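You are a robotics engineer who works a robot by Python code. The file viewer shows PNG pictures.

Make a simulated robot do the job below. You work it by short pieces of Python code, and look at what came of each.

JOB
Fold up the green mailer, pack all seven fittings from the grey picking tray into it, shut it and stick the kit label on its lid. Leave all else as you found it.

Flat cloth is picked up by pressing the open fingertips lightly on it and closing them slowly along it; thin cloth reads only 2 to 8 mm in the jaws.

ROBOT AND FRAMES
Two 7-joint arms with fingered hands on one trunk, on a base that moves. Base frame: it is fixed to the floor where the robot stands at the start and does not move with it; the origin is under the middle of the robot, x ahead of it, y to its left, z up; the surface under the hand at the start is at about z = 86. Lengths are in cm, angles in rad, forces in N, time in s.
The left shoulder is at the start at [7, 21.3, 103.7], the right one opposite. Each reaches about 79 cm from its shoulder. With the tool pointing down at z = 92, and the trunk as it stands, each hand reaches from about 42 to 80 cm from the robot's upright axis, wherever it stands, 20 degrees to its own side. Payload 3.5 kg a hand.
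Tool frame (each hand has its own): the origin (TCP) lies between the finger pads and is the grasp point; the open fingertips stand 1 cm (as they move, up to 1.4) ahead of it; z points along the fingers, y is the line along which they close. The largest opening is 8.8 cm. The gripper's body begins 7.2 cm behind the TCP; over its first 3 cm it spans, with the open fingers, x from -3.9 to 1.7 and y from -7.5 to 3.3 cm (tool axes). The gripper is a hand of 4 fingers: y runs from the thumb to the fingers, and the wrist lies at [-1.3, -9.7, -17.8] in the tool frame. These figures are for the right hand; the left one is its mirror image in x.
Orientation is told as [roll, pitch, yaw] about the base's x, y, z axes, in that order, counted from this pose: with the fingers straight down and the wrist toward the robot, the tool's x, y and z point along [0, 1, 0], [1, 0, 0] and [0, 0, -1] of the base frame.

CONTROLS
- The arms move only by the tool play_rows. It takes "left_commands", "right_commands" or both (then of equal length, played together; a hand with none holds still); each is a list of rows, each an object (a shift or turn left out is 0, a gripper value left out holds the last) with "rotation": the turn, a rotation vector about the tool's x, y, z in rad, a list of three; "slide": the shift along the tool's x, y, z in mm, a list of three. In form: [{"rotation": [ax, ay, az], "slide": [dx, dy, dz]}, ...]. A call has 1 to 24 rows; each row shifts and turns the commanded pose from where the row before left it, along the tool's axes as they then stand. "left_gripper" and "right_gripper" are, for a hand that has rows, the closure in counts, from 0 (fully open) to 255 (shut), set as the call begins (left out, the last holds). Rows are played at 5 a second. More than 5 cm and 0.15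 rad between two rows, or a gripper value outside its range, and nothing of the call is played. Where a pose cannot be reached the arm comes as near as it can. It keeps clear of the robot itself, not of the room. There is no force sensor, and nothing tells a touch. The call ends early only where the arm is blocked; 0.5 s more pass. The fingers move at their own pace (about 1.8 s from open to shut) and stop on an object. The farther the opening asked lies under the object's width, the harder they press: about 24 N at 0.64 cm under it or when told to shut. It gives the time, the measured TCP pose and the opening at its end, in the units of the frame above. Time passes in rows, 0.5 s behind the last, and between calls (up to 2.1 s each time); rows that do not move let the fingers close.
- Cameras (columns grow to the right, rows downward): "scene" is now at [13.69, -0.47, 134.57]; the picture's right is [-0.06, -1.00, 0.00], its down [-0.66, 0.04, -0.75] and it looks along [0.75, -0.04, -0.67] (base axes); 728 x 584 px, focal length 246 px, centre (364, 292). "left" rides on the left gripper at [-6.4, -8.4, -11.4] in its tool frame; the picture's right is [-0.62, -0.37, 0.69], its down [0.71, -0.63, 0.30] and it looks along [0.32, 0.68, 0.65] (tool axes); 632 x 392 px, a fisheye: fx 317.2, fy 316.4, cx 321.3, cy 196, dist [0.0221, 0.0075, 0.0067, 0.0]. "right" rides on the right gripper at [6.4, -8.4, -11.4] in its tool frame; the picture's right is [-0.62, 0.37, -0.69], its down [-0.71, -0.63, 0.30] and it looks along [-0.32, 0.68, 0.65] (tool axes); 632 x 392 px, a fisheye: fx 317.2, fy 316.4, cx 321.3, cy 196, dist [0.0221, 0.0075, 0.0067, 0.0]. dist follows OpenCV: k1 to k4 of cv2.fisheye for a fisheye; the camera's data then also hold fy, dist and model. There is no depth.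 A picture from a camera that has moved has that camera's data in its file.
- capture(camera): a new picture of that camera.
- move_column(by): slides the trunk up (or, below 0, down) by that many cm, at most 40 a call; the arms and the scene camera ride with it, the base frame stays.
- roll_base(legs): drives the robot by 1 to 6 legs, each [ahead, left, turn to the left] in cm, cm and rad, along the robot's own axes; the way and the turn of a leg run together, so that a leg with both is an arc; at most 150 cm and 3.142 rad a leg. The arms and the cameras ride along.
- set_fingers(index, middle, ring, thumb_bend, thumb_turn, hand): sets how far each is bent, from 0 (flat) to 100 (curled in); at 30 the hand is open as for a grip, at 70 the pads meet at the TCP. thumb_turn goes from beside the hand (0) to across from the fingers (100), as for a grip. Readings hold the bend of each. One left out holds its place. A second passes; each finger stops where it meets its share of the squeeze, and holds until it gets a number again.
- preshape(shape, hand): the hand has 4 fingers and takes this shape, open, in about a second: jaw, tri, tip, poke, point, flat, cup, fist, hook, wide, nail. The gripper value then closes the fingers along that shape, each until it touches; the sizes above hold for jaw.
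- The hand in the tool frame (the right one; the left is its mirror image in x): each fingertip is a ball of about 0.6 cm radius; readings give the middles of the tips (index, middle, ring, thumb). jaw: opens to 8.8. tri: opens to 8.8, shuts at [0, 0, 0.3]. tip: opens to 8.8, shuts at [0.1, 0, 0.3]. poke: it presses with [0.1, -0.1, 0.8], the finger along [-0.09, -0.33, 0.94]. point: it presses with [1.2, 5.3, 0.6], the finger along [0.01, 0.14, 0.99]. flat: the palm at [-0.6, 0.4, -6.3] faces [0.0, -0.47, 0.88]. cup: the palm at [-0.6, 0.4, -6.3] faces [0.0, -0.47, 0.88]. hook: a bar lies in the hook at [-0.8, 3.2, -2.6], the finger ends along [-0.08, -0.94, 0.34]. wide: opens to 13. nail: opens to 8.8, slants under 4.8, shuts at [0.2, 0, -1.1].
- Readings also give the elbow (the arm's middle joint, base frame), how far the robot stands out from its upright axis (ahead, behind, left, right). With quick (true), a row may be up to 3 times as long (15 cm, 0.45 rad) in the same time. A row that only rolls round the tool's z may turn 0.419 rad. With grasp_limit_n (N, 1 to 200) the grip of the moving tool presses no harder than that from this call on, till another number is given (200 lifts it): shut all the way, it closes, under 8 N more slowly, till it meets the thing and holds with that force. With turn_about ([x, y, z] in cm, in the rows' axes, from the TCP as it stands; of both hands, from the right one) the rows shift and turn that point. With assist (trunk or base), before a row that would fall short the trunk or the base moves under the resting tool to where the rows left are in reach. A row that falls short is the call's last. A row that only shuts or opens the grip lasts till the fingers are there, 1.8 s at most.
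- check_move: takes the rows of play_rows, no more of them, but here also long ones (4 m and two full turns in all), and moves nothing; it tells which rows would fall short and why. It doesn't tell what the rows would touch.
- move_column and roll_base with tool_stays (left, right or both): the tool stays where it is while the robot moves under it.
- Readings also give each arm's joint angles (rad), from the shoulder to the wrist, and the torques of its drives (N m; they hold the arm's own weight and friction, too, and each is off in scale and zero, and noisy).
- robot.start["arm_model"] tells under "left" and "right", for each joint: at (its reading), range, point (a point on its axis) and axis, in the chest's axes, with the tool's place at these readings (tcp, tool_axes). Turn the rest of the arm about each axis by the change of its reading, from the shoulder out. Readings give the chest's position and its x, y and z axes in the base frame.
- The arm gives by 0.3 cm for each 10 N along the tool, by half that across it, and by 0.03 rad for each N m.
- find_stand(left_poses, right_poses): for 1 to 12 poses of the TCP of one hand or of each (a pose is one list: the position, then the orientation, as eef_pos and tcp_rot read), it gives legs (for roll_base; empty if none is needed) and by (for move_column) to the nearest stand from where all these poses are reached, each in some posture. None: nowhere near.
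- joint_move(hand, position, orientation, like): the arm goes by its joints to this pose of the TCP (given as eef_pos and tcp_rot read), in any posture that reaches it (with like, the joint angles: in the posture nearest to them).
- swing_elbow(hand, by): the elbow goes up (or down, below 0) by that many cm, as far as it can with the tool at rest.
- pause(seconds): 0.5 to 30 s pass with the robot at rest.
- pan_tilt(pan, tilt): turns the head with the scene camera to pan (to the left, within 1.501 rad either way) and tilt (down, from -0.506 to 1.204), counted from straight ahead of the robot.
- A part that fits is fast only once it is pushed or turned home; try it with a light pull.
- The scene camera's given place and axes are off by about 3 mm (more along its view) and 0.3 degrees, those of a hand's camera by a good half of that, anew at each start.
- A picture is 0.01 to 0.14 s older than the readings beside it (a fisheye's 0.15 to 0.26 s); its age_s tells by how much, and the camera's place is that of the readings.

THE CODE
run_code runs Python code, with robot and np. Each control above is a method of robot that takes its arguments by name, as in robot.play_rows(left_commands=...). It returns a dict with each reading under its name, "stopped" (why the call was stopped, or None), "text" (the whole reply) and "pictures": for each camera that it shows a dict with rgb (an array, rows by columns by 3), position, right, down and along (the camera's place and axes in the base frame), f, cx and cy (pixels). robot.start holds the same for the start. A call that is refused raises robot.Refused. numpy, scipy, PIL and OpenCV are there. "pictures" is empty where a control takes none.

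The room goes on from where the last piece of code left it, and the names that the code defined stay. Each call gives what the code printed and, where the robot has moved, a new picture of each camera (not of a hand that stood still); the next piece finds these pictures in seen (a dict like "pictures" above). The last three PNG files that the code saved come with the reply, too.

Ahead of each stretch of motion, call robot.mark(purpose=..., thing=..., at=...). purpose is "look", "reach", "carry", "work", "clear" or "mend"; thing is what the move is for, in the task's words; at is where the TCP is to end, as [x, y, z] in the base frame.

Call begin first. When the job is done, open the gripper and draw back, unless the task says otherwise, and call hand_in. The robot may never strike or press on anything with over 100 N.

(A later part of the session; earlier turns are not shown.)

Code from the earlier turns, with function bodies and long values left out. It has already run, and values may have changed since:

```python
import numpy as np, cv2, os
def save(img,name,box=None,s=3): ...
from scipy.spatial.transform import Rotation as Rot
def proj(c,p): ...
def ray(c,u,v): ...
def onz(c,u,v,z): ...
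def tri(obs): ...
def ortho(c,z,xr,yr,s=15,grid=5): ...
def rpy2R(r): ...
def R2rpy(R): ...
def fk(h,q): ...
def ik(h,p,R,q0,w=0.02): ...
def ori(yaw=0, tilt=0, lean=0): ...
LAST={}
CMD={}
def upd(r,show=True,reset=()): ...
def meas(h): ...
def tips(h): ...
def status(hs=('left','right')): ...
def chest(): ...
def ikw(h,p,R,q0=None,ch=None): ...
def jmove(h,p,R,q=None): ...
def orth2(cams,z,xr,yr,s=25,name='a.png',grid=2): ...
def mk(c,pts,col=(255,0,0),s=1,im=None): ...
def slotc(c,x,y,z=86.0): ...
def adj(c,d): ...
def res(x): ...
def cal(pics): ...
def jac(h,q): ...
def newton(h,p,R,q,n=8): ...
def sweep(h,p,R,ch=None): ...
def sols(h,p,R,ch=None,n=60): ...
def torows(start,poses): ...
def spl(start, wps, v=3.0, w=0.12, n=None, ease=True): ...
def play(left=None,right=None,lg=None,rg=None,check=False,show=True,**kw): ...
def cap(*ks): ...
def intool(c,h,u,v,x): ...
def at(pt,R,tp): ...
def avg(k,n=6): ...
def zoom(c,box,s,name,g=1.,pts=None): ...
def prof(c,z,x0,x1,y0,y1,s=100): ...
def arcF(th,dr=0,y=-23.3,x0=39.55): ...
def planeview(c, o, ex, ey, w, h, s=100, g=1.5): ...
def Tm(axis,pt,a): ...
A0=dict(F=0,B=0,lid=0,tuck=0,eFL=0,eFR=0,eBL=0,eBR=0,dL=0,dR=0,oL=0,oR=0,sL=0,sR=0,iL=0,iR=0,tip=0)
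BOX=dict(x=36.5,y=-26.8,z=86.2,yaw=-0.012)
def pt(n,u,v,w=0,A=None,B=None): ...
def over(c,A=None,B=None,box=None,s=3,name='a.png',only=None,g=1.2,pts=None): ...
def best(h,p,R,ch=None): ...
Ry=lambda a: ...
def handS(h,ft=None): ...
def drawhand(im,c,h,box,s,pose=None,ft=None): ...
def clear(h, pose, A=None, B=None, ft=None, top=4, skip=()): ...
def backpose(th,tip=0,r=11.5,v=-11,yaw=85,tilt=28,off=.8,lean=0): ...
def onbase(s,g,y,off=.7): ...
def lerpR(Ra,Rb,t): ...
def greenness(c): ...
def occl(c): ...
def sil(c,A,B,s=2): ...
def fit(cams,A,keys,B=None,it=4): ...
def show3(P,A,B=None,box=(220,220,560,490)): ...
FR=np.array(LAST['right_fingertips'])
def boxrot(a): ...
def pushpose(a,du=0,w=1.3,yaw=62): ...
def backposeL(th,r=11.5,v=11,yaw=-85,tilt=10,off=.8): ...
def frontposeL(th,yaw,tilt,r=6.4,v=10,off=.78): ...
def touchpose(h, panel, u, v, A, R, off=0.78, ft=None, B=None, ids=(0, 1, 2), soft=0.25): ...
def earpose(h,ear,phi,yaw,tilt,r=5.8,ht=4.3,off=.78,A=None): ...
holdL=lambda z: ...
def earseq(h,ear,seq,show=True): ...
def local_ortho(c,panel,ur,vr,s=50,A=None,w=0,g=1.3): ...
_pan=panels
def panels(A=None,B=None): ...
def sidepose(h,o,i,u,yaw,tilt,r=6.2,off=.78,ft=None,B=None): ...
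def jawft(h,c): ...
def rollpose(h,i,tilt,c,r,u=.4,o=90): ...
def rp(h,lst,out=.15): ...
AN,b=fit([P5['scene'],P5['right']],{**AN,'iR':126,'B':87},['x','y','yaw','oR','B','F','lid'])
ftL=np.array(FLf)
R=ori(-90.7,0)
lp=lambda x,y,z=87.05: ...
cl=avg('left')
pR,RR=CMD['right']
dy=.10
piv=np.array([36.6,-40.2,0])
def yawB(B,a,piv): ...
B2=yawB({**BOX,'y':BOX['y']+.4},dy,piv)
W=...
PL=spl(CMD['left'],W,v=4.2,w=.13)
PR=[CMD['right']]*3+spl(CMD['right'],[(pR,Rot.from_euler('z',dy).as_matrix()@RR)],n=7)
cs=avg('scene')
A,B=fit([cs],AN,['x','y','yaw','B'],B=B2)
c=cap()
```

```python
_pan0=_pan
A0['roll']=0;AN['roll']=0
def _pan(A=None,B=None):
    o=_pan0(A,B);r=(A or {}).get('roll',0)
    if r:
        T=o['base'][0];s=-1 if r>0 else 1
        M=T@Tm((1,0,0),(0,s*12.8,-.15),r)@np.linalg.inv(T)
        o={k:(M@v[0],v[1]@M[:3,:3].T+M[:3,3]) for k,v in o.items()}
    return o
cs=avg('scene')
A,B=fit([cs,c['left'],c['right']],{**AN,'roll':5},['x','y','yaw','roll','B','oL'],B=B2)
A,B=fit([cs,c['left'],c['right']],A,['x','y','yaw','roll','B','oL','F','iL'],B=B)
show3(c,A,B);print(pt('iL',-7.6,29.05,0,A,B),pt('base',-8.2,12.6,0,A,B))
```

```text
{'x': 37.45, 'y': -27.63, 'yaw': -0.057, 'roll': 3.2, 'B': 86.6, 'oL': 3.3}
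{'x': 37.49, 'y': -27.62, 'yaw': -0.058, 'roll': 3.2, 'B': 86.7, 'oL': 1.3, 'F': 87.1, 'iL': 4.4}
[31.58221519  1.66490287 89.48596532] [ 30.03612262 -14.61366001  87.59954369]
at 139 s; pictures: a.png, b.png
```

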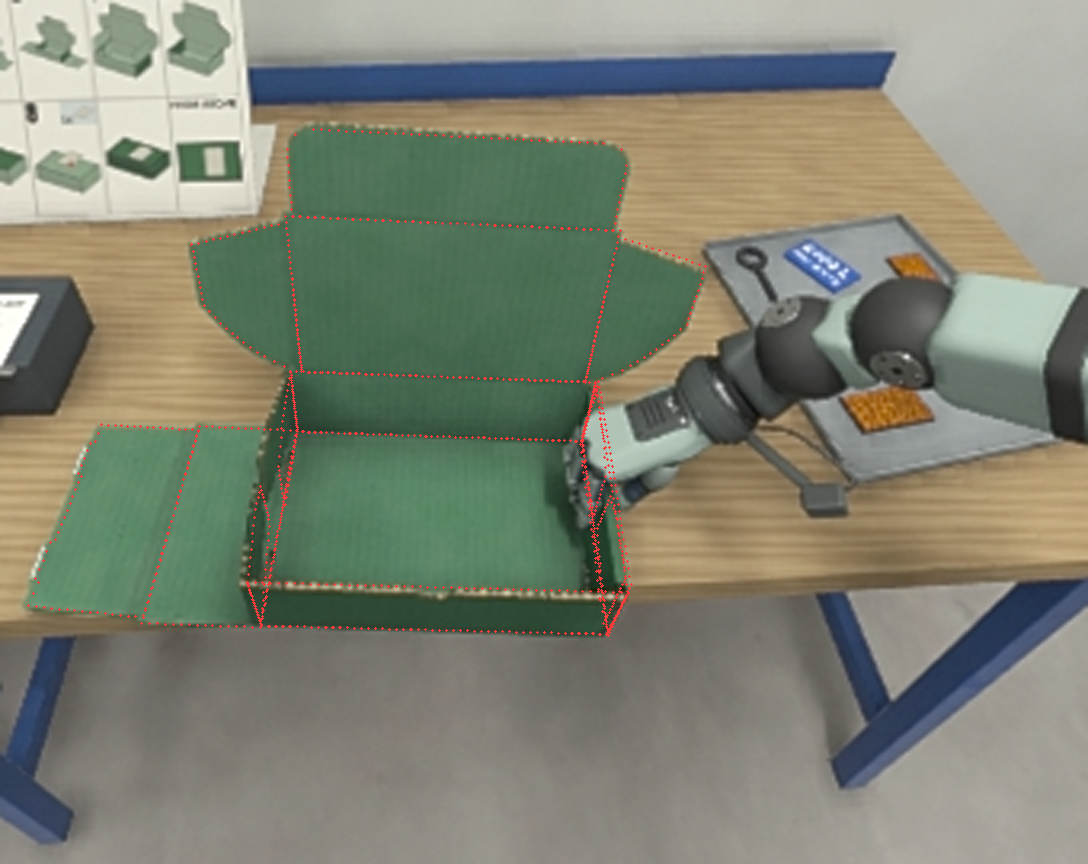

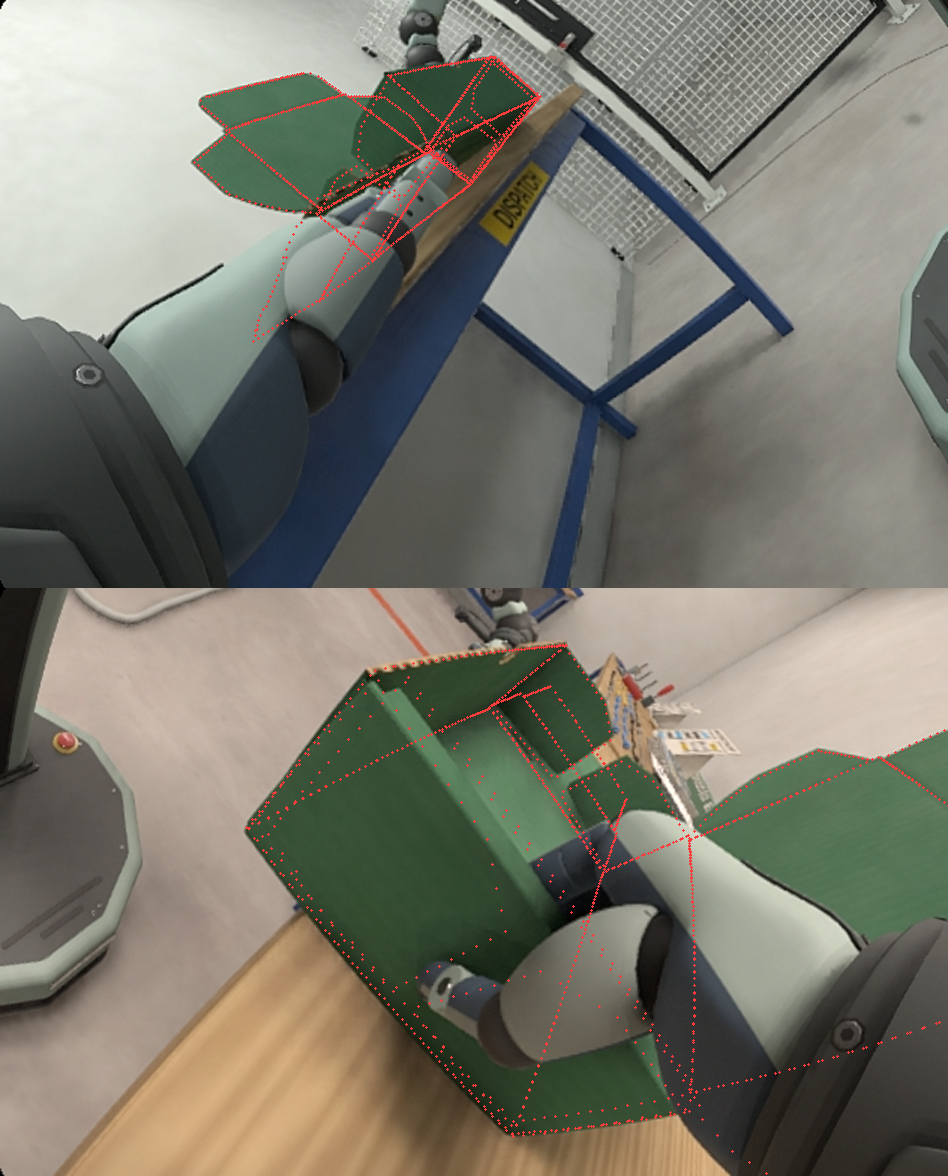

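```python
BOX.update(B);AN.update(B=86.7,F=87.5)
At={**AN,'roll':3.2,'oL':1.3,'iL':4.4}
W=[at([28.6,4.8,87.2],ori(-76,28),ftL[1]),at([33,3.6,87.4],ori(-81,18),ftL[1]),at([36.8,1.0,87.05],ori(-85,15),ftL[1]),at([37.6,-1.6,87.0],ori(-86,15),ftL[1])]
PL=spl(CMD['left'],W,v=2.8,w=.12);print(len(PL))
for k,ps in enumerate(PL): print(k,ps[0].round(1),clear('left',ps,At,ft=ftL,top=4))
play(left=PL,check=True)
```

```text
8
0 [25.5 10.9 79.7] middle_tip/iL-:5.2 ring_tip/iL-:5.3 middle/iL-:5.9 ring/iL-:6.0
1 [25.9 11.4 81.3] middle_tip/iL-:4.4 ring_tip/iL-:4.6 middle/iL-:5.2 ring/iL-:5.4
2 [27.3 11.4 82.3] middle_tip/iL-:3.2 ring_tip/iL-:3.7 middle/iL-:3.9 ring/iL-:4.4
3 [30.1 11.4 83. ] middle_tip/table:0.9 middle_tip/iL-:2.2 middle/iL-:2.8 index_tip/iL-:2.9
4 [32.6 10.9 83.1] middle_tip/table:0.6 middle_tip/iL-:1.9 middle/iL-:2.2 index_tip/iL-:2.3
5 [34.7  9.7 83.1] middle_tip/table:0.5 index/iL-:1.5 middle/iL-:1.5 index_tip/iL-:1.6
6 [35.7  8.3 83.1] middle_tip/table:0.4 index/iL-:0.8 middle/iL-:1.0 ring/iL-:1.3
7 [36.2  6.5 83.1] index/iL-:-0.0 middle/iL-:0.4 middle_tip/table:0.4 ring/iL-:0.6
every row is in reach
left fingertips at the last pose, as now bent (base frame): [[35.7, -0.9, 87.1], [37.6, -1.7, 87.3], [39.4, -0.7, 87.2], [33.0, 2.7, 88.2]]
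at 139 s; pictures: scene
```

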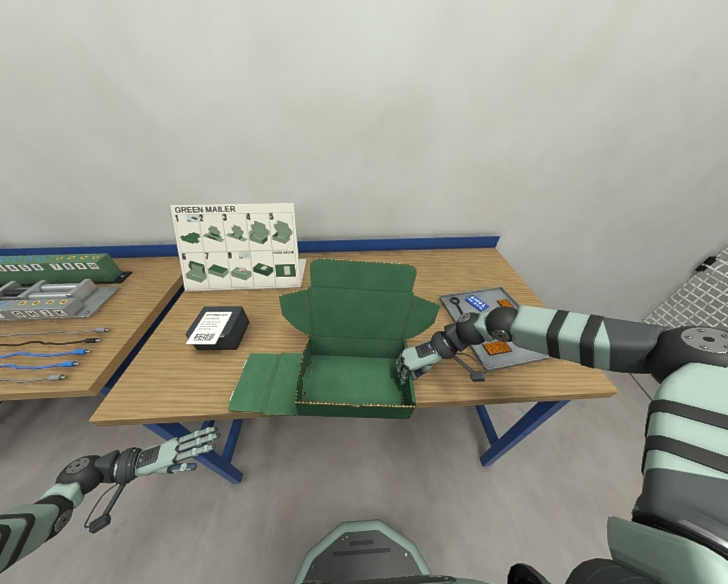

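```python
W=[at([28.6,4.8,87.2],ori(-76,28),ftL[1]),at([33,3.6,87.4],ori(-81,20),ftL[1]),at([36.8,1.0,87.05],ori(-85,18),ftL[1]),at([37.8,-1.4,86.95],ori(-86,18),ftL[1])]
PL=spl(CMD['left'],W,v=2.8,w=.12)
print([clear('left',ps,At,ft=ftL,top=3) for ps in PL[2:]])
robot.mark(purpose='reach',thing='mailer left side wall',at=[float(x) for x in PL[-1][0]])
r=play(left=PL)
c=cap();show3(c,At)
```

```text
['middle_tip/iL-:3.2 ring_tip/iL-:3.7 middle/iL-:4.0', 'middle_tip/table:0.9 middle_tip/iL-:2.2 middle/iL-:2.9', 'middle_tip/table:0.6 middle_tip/iL-:1.9 middle/iL-:2.2', 'middle_tip/table:0.5 middle/iL-:1.5 index/iL-:1.6', 'middle_tip/table:0.4 index/iL-:1.0 middle/iL-:1.2', 'index/iL-:0.3 middle_tip/table:0.3 middle/iL-:0.6']
["left joints allow a turn about the tool's z of: [2.094, -5.76]"]
left [36.33  6.42 82.44] [0.003, -0.318, -1.5] err [-0.07 -0.05 -0.18] [-0.004 -0.003  0.002] w 0.01 flat [0.0, 0.0, 0.0, 70.0, 0.0]
   tips [[35.85, -0.66, 86.83], [37.77, -1.58, 87.07], [39.64, -0.56, 86.96], [33.12, 2.88, 87.78]] q [1.808, 1.004, 0.325, 1.297, -0.382, -1.08, -1.972] el [15.81, 18.03, 117.2]
at 142 s; pictures: scene, left, a.png, b.png
```

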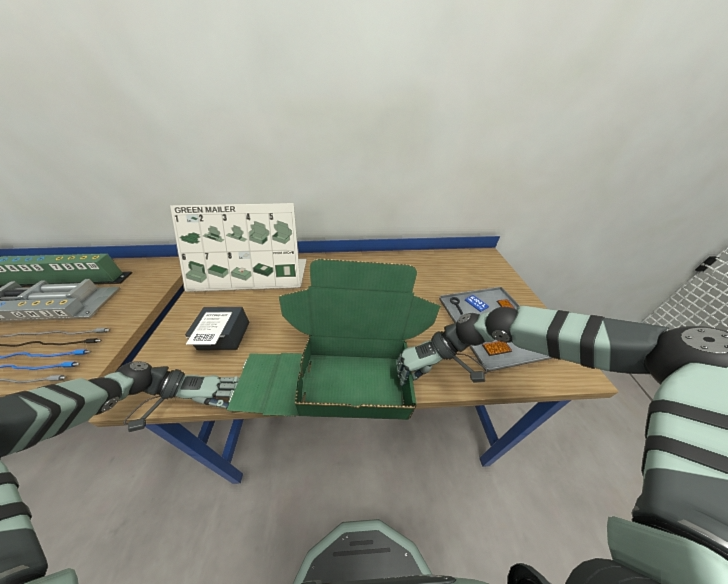

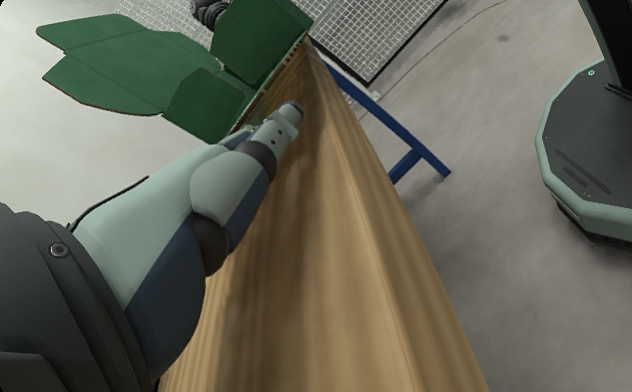

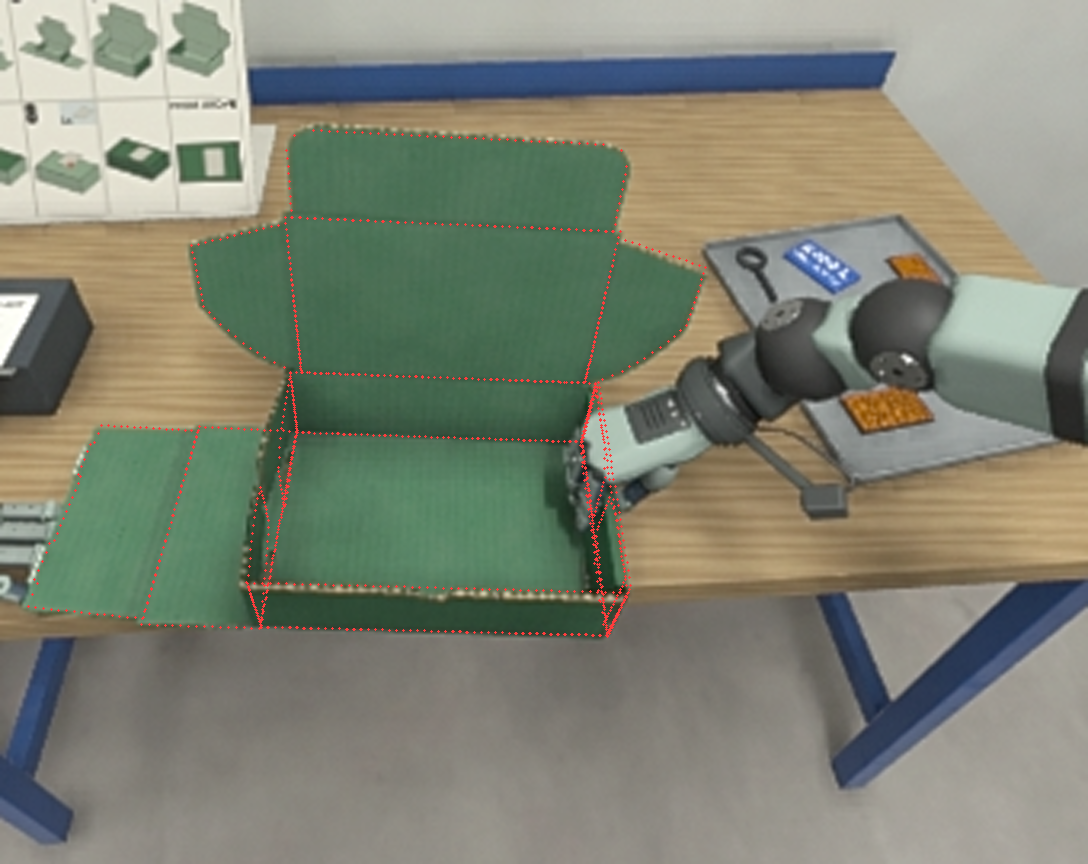

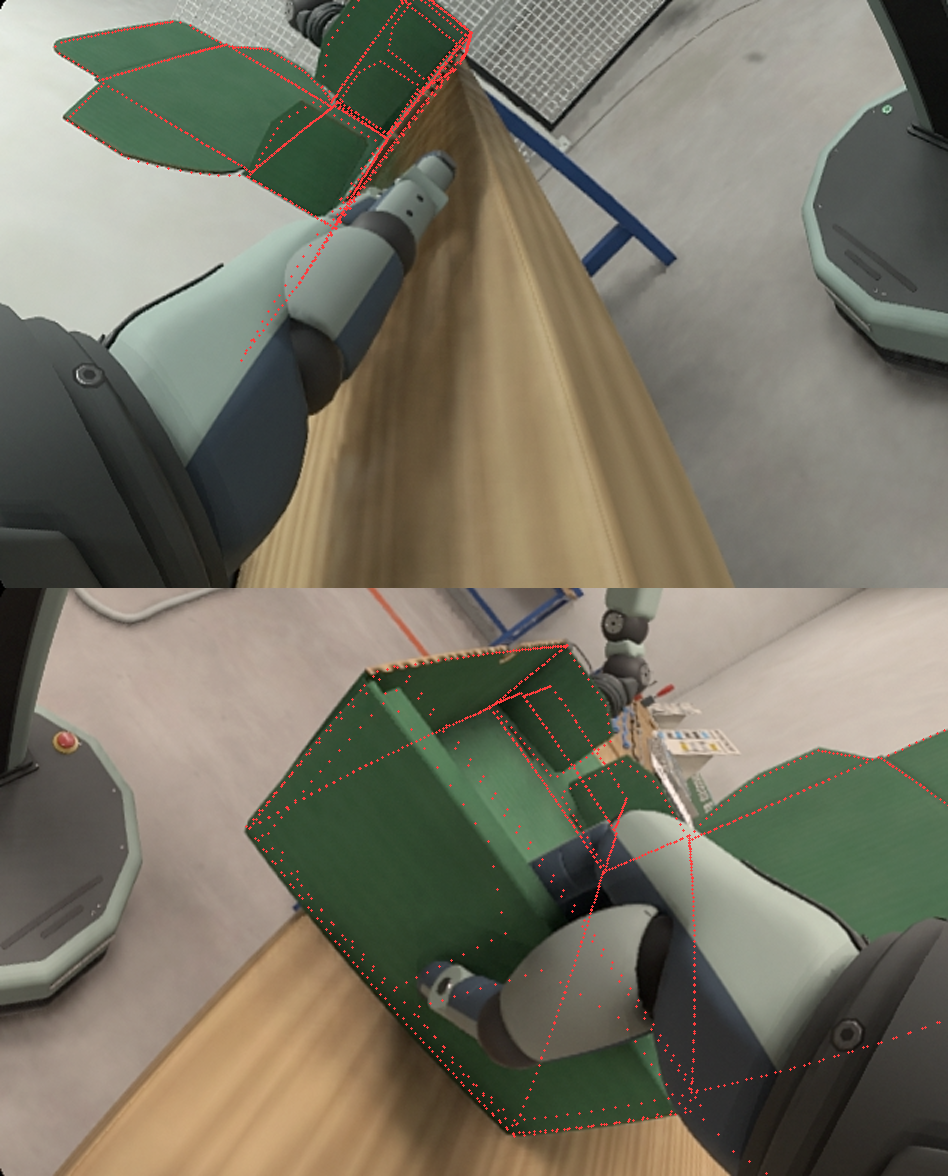

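```python
p,R=CMD['right']
robot.mark(purpose='clear',thing='mailer right side wall',at=[float(x) for x in p+[0,.2,.6]])
r=play(right=[(p,R),(p,R),(p+[0,.1,.2],R),(p+[0,.2,.6],R)],rg=140)
c=cap();cs=avg('scene')
A,B=fit([cs,c['left'],c['right']],{**At,'roll':1.5},['x','y','yaw','roll','B','oL','iL'])
show3(c,A,B);zoom(cs,(280,320,450,440),6,'c.png',1.6)
```

```text
["right joints allow a turn about the tool's z of: [5.411, -1.92]"]
right [ 36.69 -39.99  90.49] [0.004, -0.206, 1.654] err [ 0.05  0.02 -0.11] [-0.004  0.004 -0.004] w 4.05 jaw [52.0, 52.0, 52.0, 50.0, 100.0]
   tips [[35.97, -37.48, 90.72], [37.46, -37.33, 90.77], [38.88, -37.25, 90.99], [36.89, -42.58, 89.74]] q [1.894, 0.85, 0.895, 1.791, 0.367, -0.634, -2.039] el [19.5, -69.03, 120.64]
{'x': 37.36, 'y': -27.63, 'yaw': -0.043, 'roll': 0.9, 'B': 86.9, 'oL': 6.3, 'iL': 1.6}
at 144 s; pictures: scene, right, a.png, b.png, c.png
```

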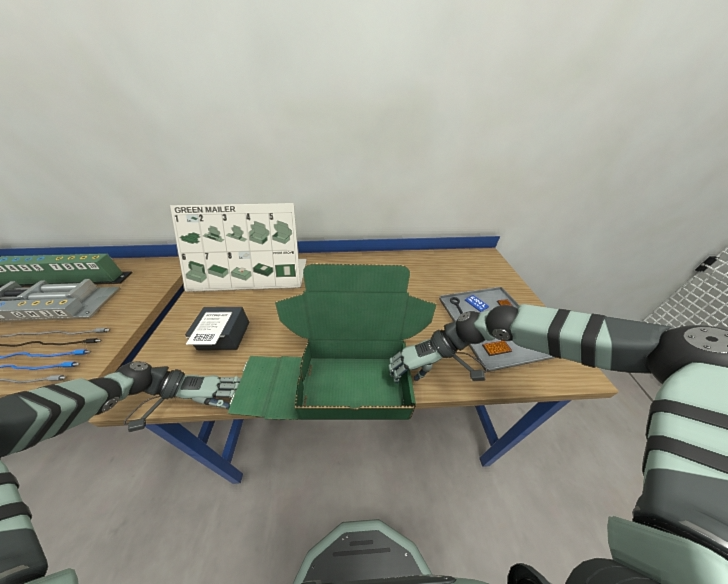

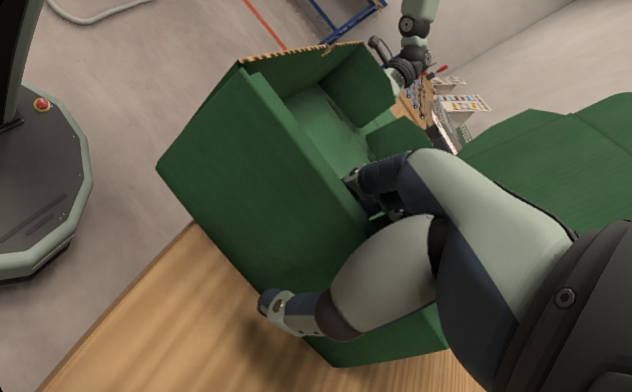

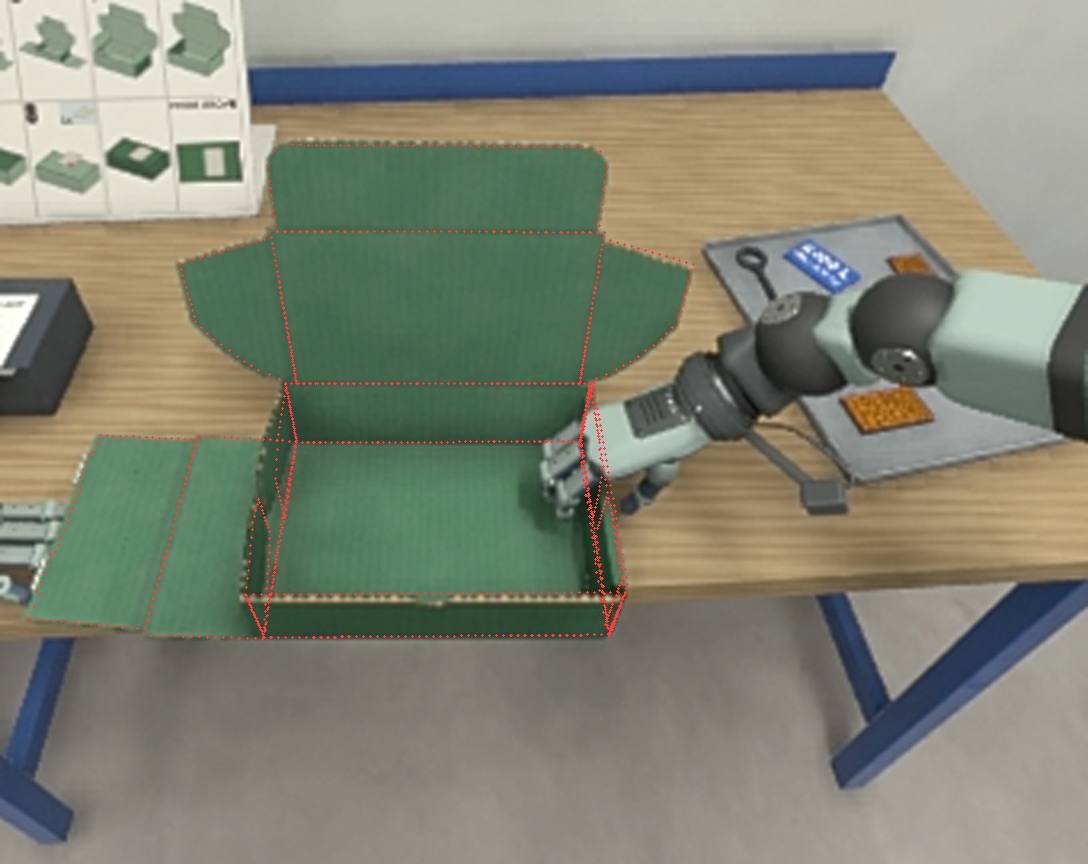

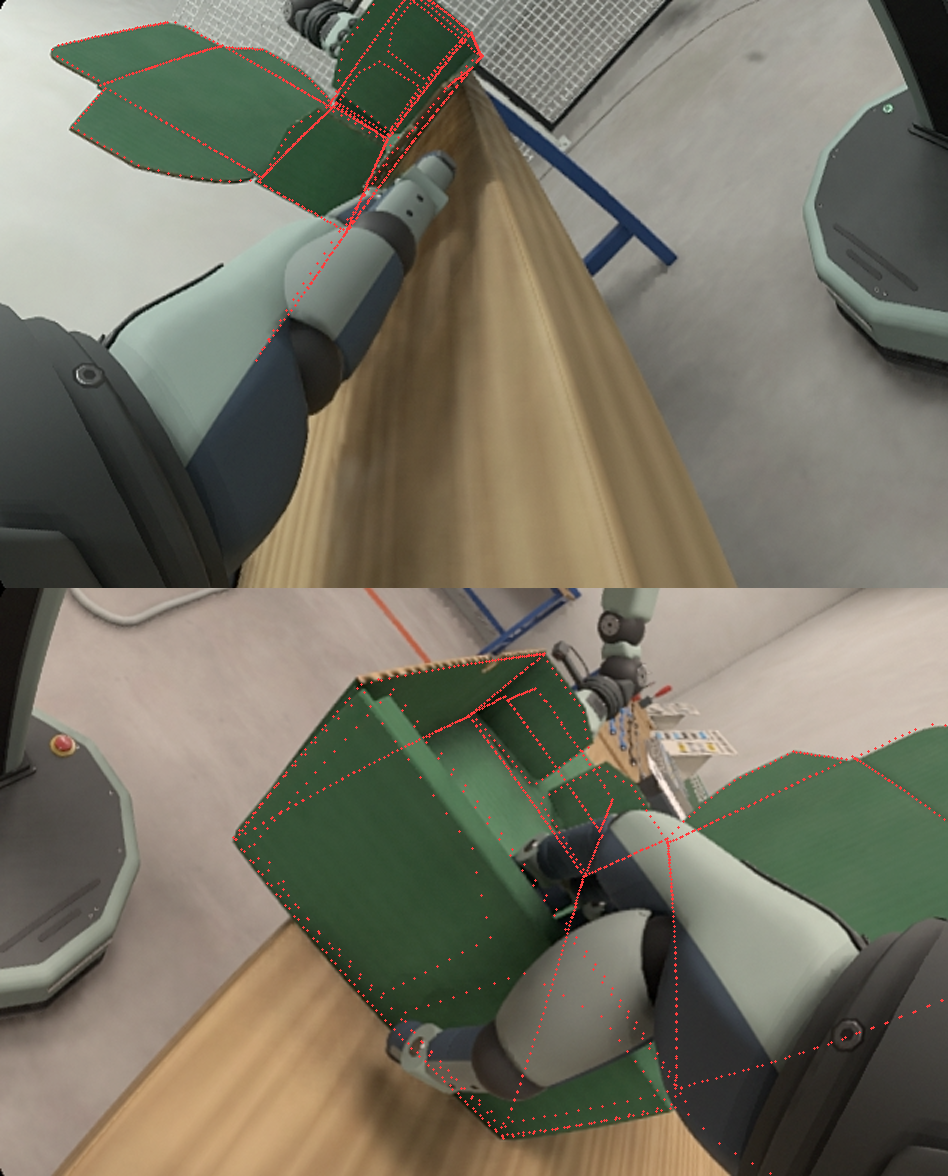

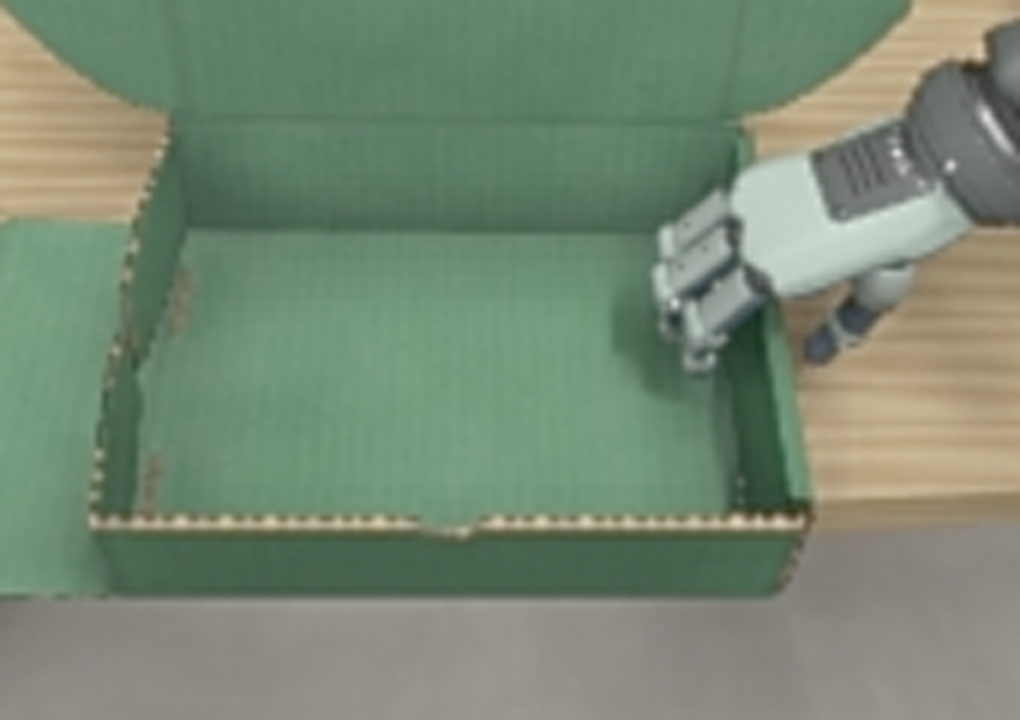

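```python
BOX.update(B);At=A
cs=avg('scene',12)
T=np.linalg.inv(panels(A,B)['base'][0])
for px in [(740,490),(150,485),(180,300)]:
    z=86.2 if px[0]>500 else 86.6
    q=onz(cs,280+px[0]/6-.5,320+px[1]/6-.5,z);print((T@np.r_[q,1])[:2])
zoom(cs,(385,380,425,420),22,'a.png',1.7,pts=[pt('base',u,v,0,A,B) for u in (-6,-2.6) for v in (-12.0,)])
```

```text
[ -4.24568509 -11.48826361]
[-3.89614736 12.72026834]
[ 4.51357955 12.76469493]
at 144 s; pictures: a.png
```

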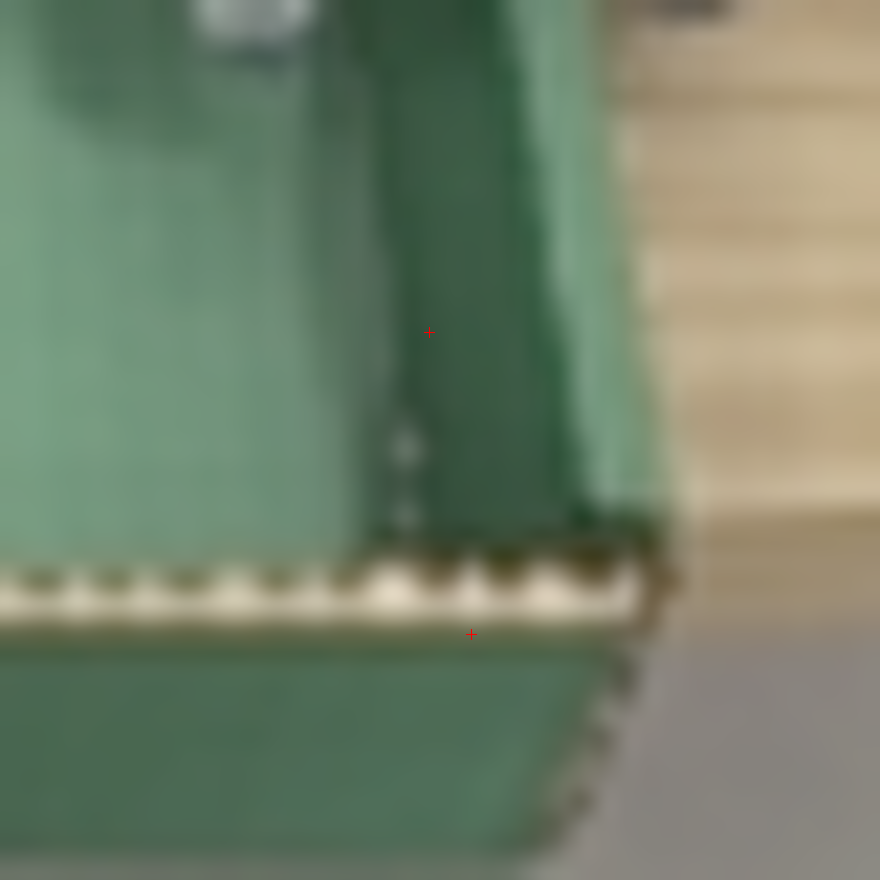

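```python
ftR=np.array(FR);yb=np.degrees(BOX['yaw'])
Rp=ori(89+yb,-7);B0={**BOX}
hold=at(pt('base',.6,2.6,.6-.75,AN),Rp,ftR[1]);print(hold[0],hold[0]+ftR@Rp.T)
up=(np.array([36.9,-38.3,96.3]),ori(90,2))
P1=spl(CMD['right'],[(np.array([36.7,-39.8,93.6]),ori(92,7)),up],v=2.6)
P2=spl(up,[(hold[0]+[-.1,-.9,6.0],ori(89+yb,-5)),(hold[0]+[0,0,1.6],Rp)],v=3)+[(hold[0]+[0,0,.6],Rp),hold]
for ps in P1: print(clear('right',ps,AN,top=3))
for ps in [up]+P2: print(clear('right',ps,AN,ft=ftR,top=6))
```

```text
[ 36.67628085 -34.02366168  85.48701054] [[ 36.2511004  -25.82272963  86.63105387]
 [ 38.0707864  -25.05557955  86.05      ]
 [ 39.9485415  -25.81142087  86.49140646]
 [ 33.57975935 -28.74269688  88.90286555]]
thumb_tip/oR-:1.5 thumb_tip/eFR-:1.6 thumb_tip/eBR-:1.7
thumb_tip/oR-:1.0 thumb_tip/iR+:1.5 thumb/oR-:1.7
thumb_tip/oR-:0.9 thumb_tip/iR+:1.1 thumb/oR-:1.9
flange/dR+:4.3 wrist/dR+:5.1 palm/dR+:5.2 palm/lid+:5.2 flange/lid+:5.7 ring/lid+:5.7
flange/dR+:4.6 wrist/dR+:4.9 flange/lid+:5.2 palm/dR+:5.4 palm/lid+:5.4 ring/lid+:5.7
flange/dR+:4.8 flange/lid+:4.9 thumb_tip/F+:4.9 wrist/dR+:4.9 thumb/iR-:5.0 thumb/oR+:5.2
thumb/iR-:3.8 thumb/oR+:4.1 thumb_tip/F+:4.1 thumb/F+:4.4 wrist/dR+:4.7 flange/dR+:4.8
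middle_tip/base+:2.8 middle_tip/table:2.9 thumb/iR-:2.9 ring_tip/base+:3.2 index_tip/base+:3.3 thumb/oR+:3.3
middle_tip/base+:0.8 middle_tip/table:1.0 ring_tip/base+:1.3 index_tip/base+:1.4 middle/base+:1.6 ring/base+:2.0
middle_tip/base+:-0.2 middle_tip/table:0.0 ring_tip/base+:0.3 index_tip/base+:0.4 middle/base+:0.6 ring/base+:1.0
middle_tip/base-:-0.6 middle_tip/table:-0.6 ring_tip/base+:-0.3 index_tip/base+:-0.2 middle/base+:-0.0 ring/base+:0.4
at 144 s; pictures: none, as the robot has not moved
```

```python
robot.mark(purpose='reach',thing='mailer floor (hold it down)',at=[float(x) for x in hold[0]])
play(right=P1,show=False)
upd(robot.preshape(shape='flat',hand='right'),False)
play(right=P2)
c=cap();cs=avg('scene')
A,B=fit([cs,c['left'],c['right']],{**At,'roll':0},['x','y','yaw','B','oL','iL'])
show3(c,A,B);zoom(cs,(280,320,450,440),6,'c.png',1.6)
```

```text
["right joints allow a turn about the tool's z of: [5.236, -1.92]"]
["right joints allow a turn about the tool's z of: [2.618, -1.745]"]
right [ 36.72 -33.93  85.55] [-0.003, 0.104, 1.51] err [0.04 0.09 0.06] [ 0.018 -0.004  0.   ] w 8.04 flat [1.0, 0.0, 0.0, 70.0, 0.0]
   tips [[36.26, -25.57, 86.81], [38.17, -24.66, 86.6], [40.04, -25.75, 86.72], [33.69, -28.69, 88.92]] q [1.857, 0.531, 0.916, 1.817, 0.485, -0.239, -1.745] el [24.97, -61.53, 122.0]
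{'x': 37.38, 'y': -27.87, 'yaw': -0.033, 'B': 87.0, 'oL': 6.6, 'iL': 7.7}
at 148 s; pictures: scene, right, a.png, b.png, c.png
```

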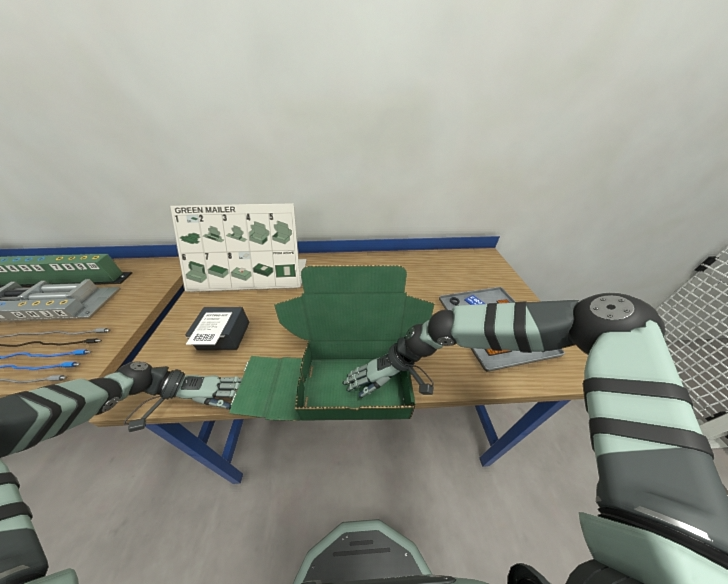

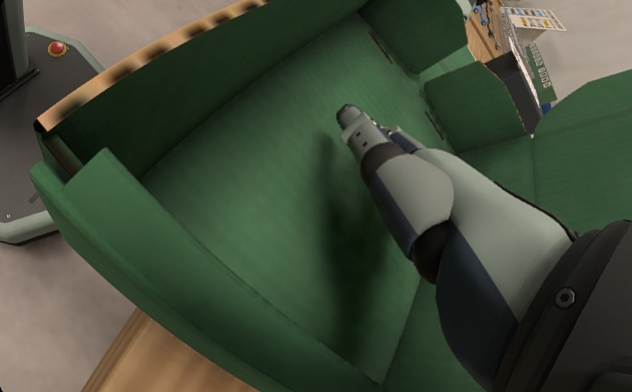

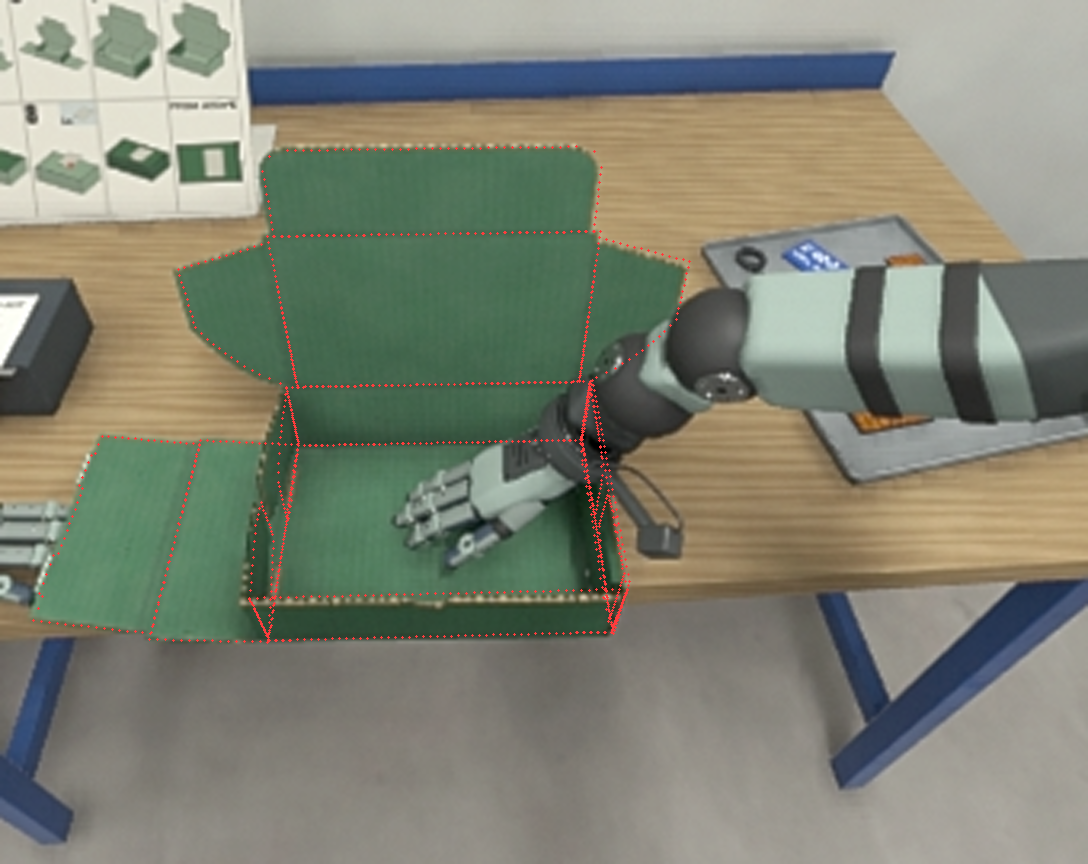

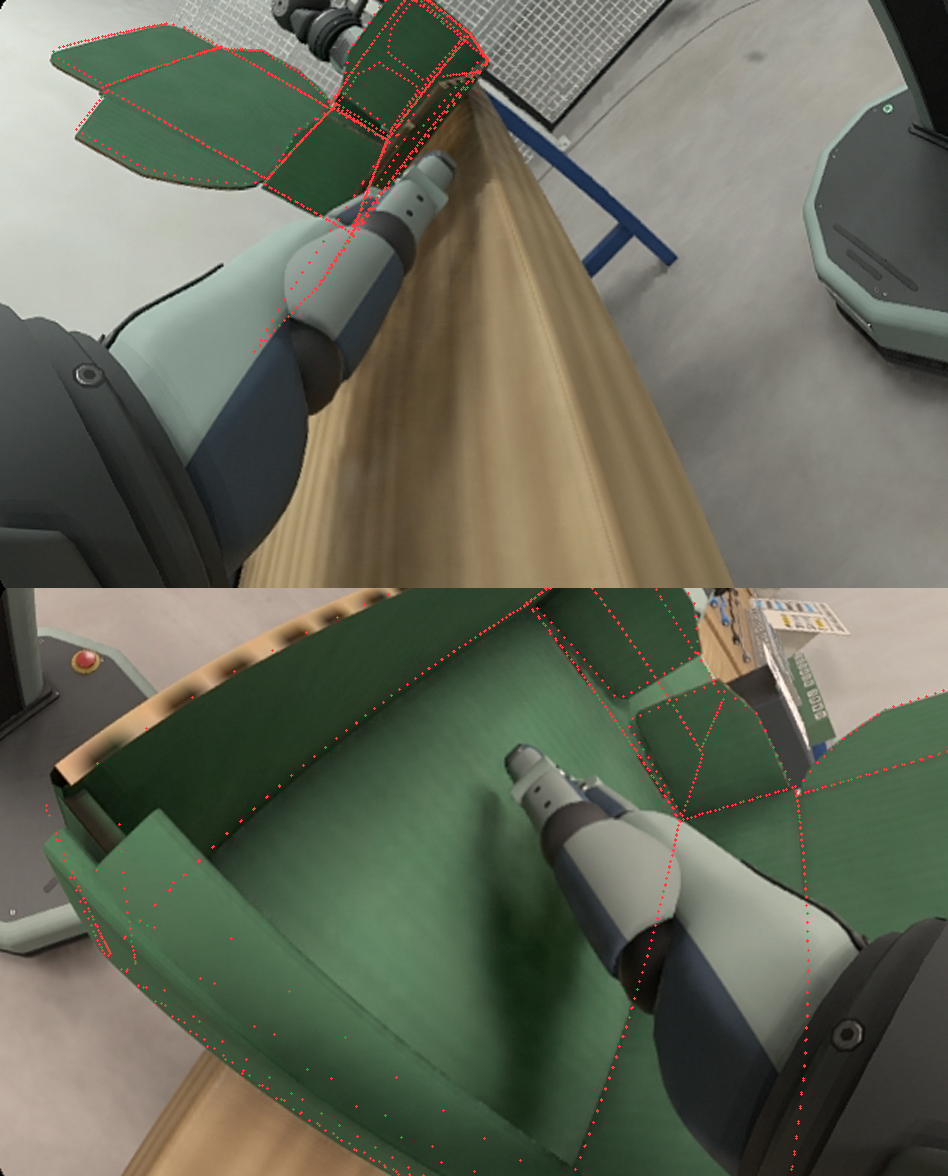

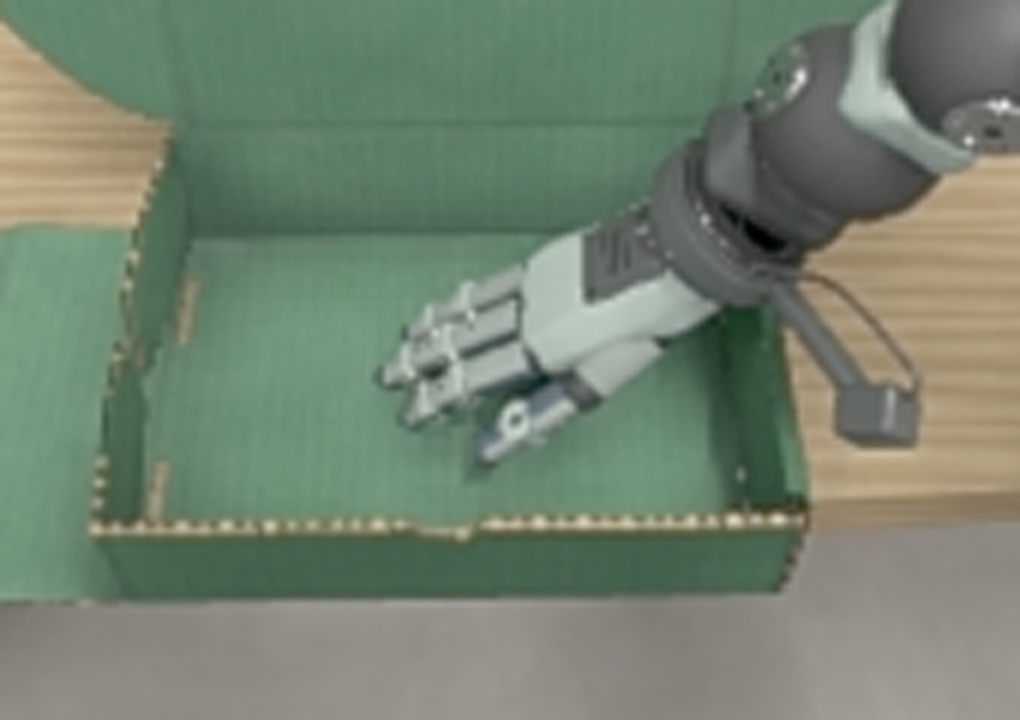

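```python
A,B=fit([cs,c['right']],{**At,'roll':0,'oL':8,'iL':2},['x','y','yaw','B','oL','eFL','eBL'])
BOX.update(B);AN.update(B=87,roll=0,eFL=A['eFL'],eBL=A['eBL'])
s1=[(9,3,-.3,85,19,5.6),(17,3,-.2,86,22,6.0),(28,4,0,87,25,6.3),(40,5,0,88,28,6.3),(52,6,0,90,30,6.3),(63,7,0,90,30,6.3),(73,7,0,90,30,6.3),(80,7,0,90,30,6.3)]
PL=[]
for o,i,u,yw,tl,rr in s1:
    ps,Aa=sidepose('left',o,i,u,-yw,tl,r=rr,off=.8);PL.append(ps);print(o,ps[0].round(1),clear('left',ps,Aa,ft=ftL,top=5))
print(CMD['left'][0])
pR,RR=CMD['right'];PR=[(pR+[0,0,-.3],RR)]
play(left=PL,right=PR,check=True)
for i,tl,rr,o in [(22,34,5,68),(24,38,5.8,76),(27,40,6.2,84),(36,40,6.2,89),(48,39,6.2,90),(60,37,6.2,90)]:
    ps,Aa,ft=rollpose('left',i,tl,48,rr,o=o);print(i,ps[0].round(1),clear('left',ps,Aa,ft=ft,top=5))
for i,tl,cc,rr in [(72,34,48,6.2),(84,31,48,6.2),(96,26,48,6.2),(108,21,48,6.1),(120,16,78,6),(131,10,105,5.8),(140,6,125,5.6),(143,5,135,5.6),(152,2,158,5.4),(162,0,183,5.2),(166,0,195,5.2),(178,0,232,4.9)]:
    ps,Aa,ft=rollpose('left',i,tl,cc,rr);print(i,ps[0].round(1),clear('left',ps,Aa,ft=ft,top=7))
```

```text
{'x': 37.38, 'y': -27.88, 'yaw': -0.033, 'B': 87.5, 'oL': 8.9, 'eFL': 88.8, 'eBL': 85.6}
9 [36.7  6.  83.3] index/iL-:-0.6 middle/iL-:-0.4 ring/iL-:-0.2 middle_tip/iL-:0.0 index_tip/iL-:0.1
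17 [36.9  5.9 85. ] middle_tip/iL-:0.0 index/iL-:0.1 middle/iL-:0.1 index_tip/iL-:0.3 ring/iL-:0.3
28 [37.2  5.1 87.4] middle_tip/iL-:0.0 middle/iL-:0.3 index_tip/iL-:0.5 ring_tip/iL-:0.5 index/iL-:0.6
40 [37.3  3.2 89.8] middle_tip/iL-:0.0 middle/iL-:0.6 ring_tip/iL-:0.6 index_tip/iL-:0.8 index/iL-:1.1
52 [37.4  0.8 91.8] middle_tip/iL-:0.0 ring_tip/iL-:0.7 middle/iL-:0.8 index_tip/iL-:1.0 ring/iL-:1.4
63 [37.3 -1.6 93.4] middle_tip/iL-:0.0 ring_tip/iL-:0.8 middle/iL-:0.9 index_tip/iL-:1.0 ring/iL-:1.6
73 [37.3 -4.  94.4] middle_tip/iL-:0.0 ring_tip/iL-:0.8 middle/iL-:1.0 index_tip/iL-:1.1 ring/iL-:1.7
80 [37.2 -5.7 94.9] middle_tip/iL-:0.0 ring_tip/iL-:0.8 middle/iL-:1.0 index_tip/iL-:1.1 ring/iL-:1.7
[36.39740651  6.47277249 82.62099493]
every row is in reach
left fingertips at the last pose, as now bent (base frame): [[35.9, -11.7, 100.6], [37.8, -12.6, 100.7], [39.7, -11.9, 100.8], [33.7, -7.8, 100.7]]
right fingertips at the last pose, as now bent (base frame): [[36.1, -25.6, 86.2], [38.1, -24.7, 85.9], [39.9, -25.8, 86.1], [33.5, -28.6, 88.4]]
22 [37.7 -7.5 97. ] middle_tip/iL-:0.0 index_tip/iL-:0.1 ring_tip/iL-:0.2 middle/iL-:0.3 index/iL-:0.6
24 [37.7 -9.8 98. ] middle_tip/iL-:0.0 index_tip/iL-:0.1 ring_tip/iL-:0.2 middle/iL-:0.5 index/iL-:0.8
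27 [ 37.7 -12.3  98.3] middle_tip/iL-:0.0 index_tip/iL-:0.1 ring_tip/iL-:0.3 middle/iL-:0.7 index/iL-:0.9
36 [ 37.6 -14.5  97.8] middle_tip/iL-:0.0 index_tip/iL-:0.1 ring_tip/iL-:0.3 middle/iL-:0.9 index/iL-:1.0
48 [ 37.6 -15.8  97.1] middle_tip/iL-:0.0 index_tip/iL-:0.1 ring_tip/iL-:0.3 index/iL-:1.0 middle/iL-:1.0
60 [ 37.6 -16.7  96.3] middle_tip/iL-:0.0 index_tip/iL-:0.1 ring_tip/iL-:0.3 thumb_tip/oL-:0.9 index/iL-:1.0
72 [ 37.6 -17.3  95.4] middle_tip/iL-:0.0 index_tip/iL-:0.1 ring_tip/iL-:0.3 thumb_tip/oL-:0.5 thumb_tip/eBL-:0.6 thumb_tip/eFL-:0.6 index/iL-:0.9
84 [ 37.6 -17.7  94.4] index_tip/iL-:0.0 middle_tip/iL-:0.0 thumb_tip/oL-:0.2 ring_tip/iL-:0.3 thumb_tip/eBL-:0.4 thumb_tip/eFL-:0.4 thumb/eBL-:0.8
96 [ 37.6 -17.7  93.4] index_tip/iL-:0.0 middle_tip/iL-:0.0 ring_tip/iL-:0.3 thumb_tip/eBL-:0.4 thumb_tip/oL-:0.4 thumb_tip/eFL-:0.5 index/iL-:0.8
108 [ 37.6 -17.4  92.5] index_tip/iL-:0.0 middle_tip/iL-:0.0 ring_tip/iL-:0.3 index/iL-:0.7 thumb_tip/eBL-:0.7 thumb_tip/oL-:0.8 thumb_tip/eFL-:0.9
120 [ 37.6 -17.4  91.8] index_tip/iL-:0.0 middle_tip/iL-:0.0 ring_tip/iL-:0.2 thumb_tip/eBL-:0.5 thumb_tip/eFL-:0.5 thumb_tip/oL-:0.5 index/iL-:0.7
131 [ 37.5 -17.1  91.4] index_tip/iL-:0.0 middle_tip/iL-:0.0 ring_tip/iL-:0.2 thumb_tip/eBL-:0.4 thumb_tip/oL-:0.4 thumb_tip/eFL-:0.5 index/iL-:0.7
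140 [ 37.5 -16.8  91.1] index_tip/iL-:0.0 middle_tip/iL-:0.0 ring_tip/iL-:0.2 thumb_tip/oL-:0.4 thumb_tip/eBL-:0.5 thumb_tip/eFL-:0.5 index/iL-:0.7
143 [ 37.5 -16.8  90.9] index_tip/iL-:0.0 middle_tip/iL-:0.0 ring_tip/iL-:0.2 thumb_tip/oL-:0.3 thumb_tip/eBL-:0.4 thumb_tip/eFL-:0.4 index/iL-:0.7
152 [ 37.5 -16.5  90.7] index_tip/iL-:0.0 middle_tip/iL-:0.0 ring_tip/iL-:0.2 thumb_tip/eFL-:0.3 thumb_tip/oL-:0.3 thumb_tip/eBL-:0.4 thumb/oL-:0.6
162 [ 37.5 -16.   90.4] index_tip/iL-:0.0 middle_tip/iL-:0.1 ring_tip/iL-:0.1 thumb_tip/eFL-:0.3 thumb_tip/oL-:0.3 thumb_tip/eBL-:0.4 index/iL-:0.7
166 [ 37.5 -15.9  90.2] index_tip/iL-:0.0 middle_tip/iL-:0.1 ring_tip/iL-:0.1 thumb_tip/eFL-:0.2 thumb_tip/oL-:0.2 thumb_tip/eBL-:0.4 index/iL-:0.7
178 [ 37.4 -15.5  90. ] index_tip/iL-:0.0 thumb_tip/eFL-:-0.0 thumb_tip/oL-:-0.0 middle_tip/iL-:0.1 ring_tip/iL-:0.1 thumb/eFL-:0.5 thumb_tip/eBL-:0.5
at 148 s; pictures: scene
```

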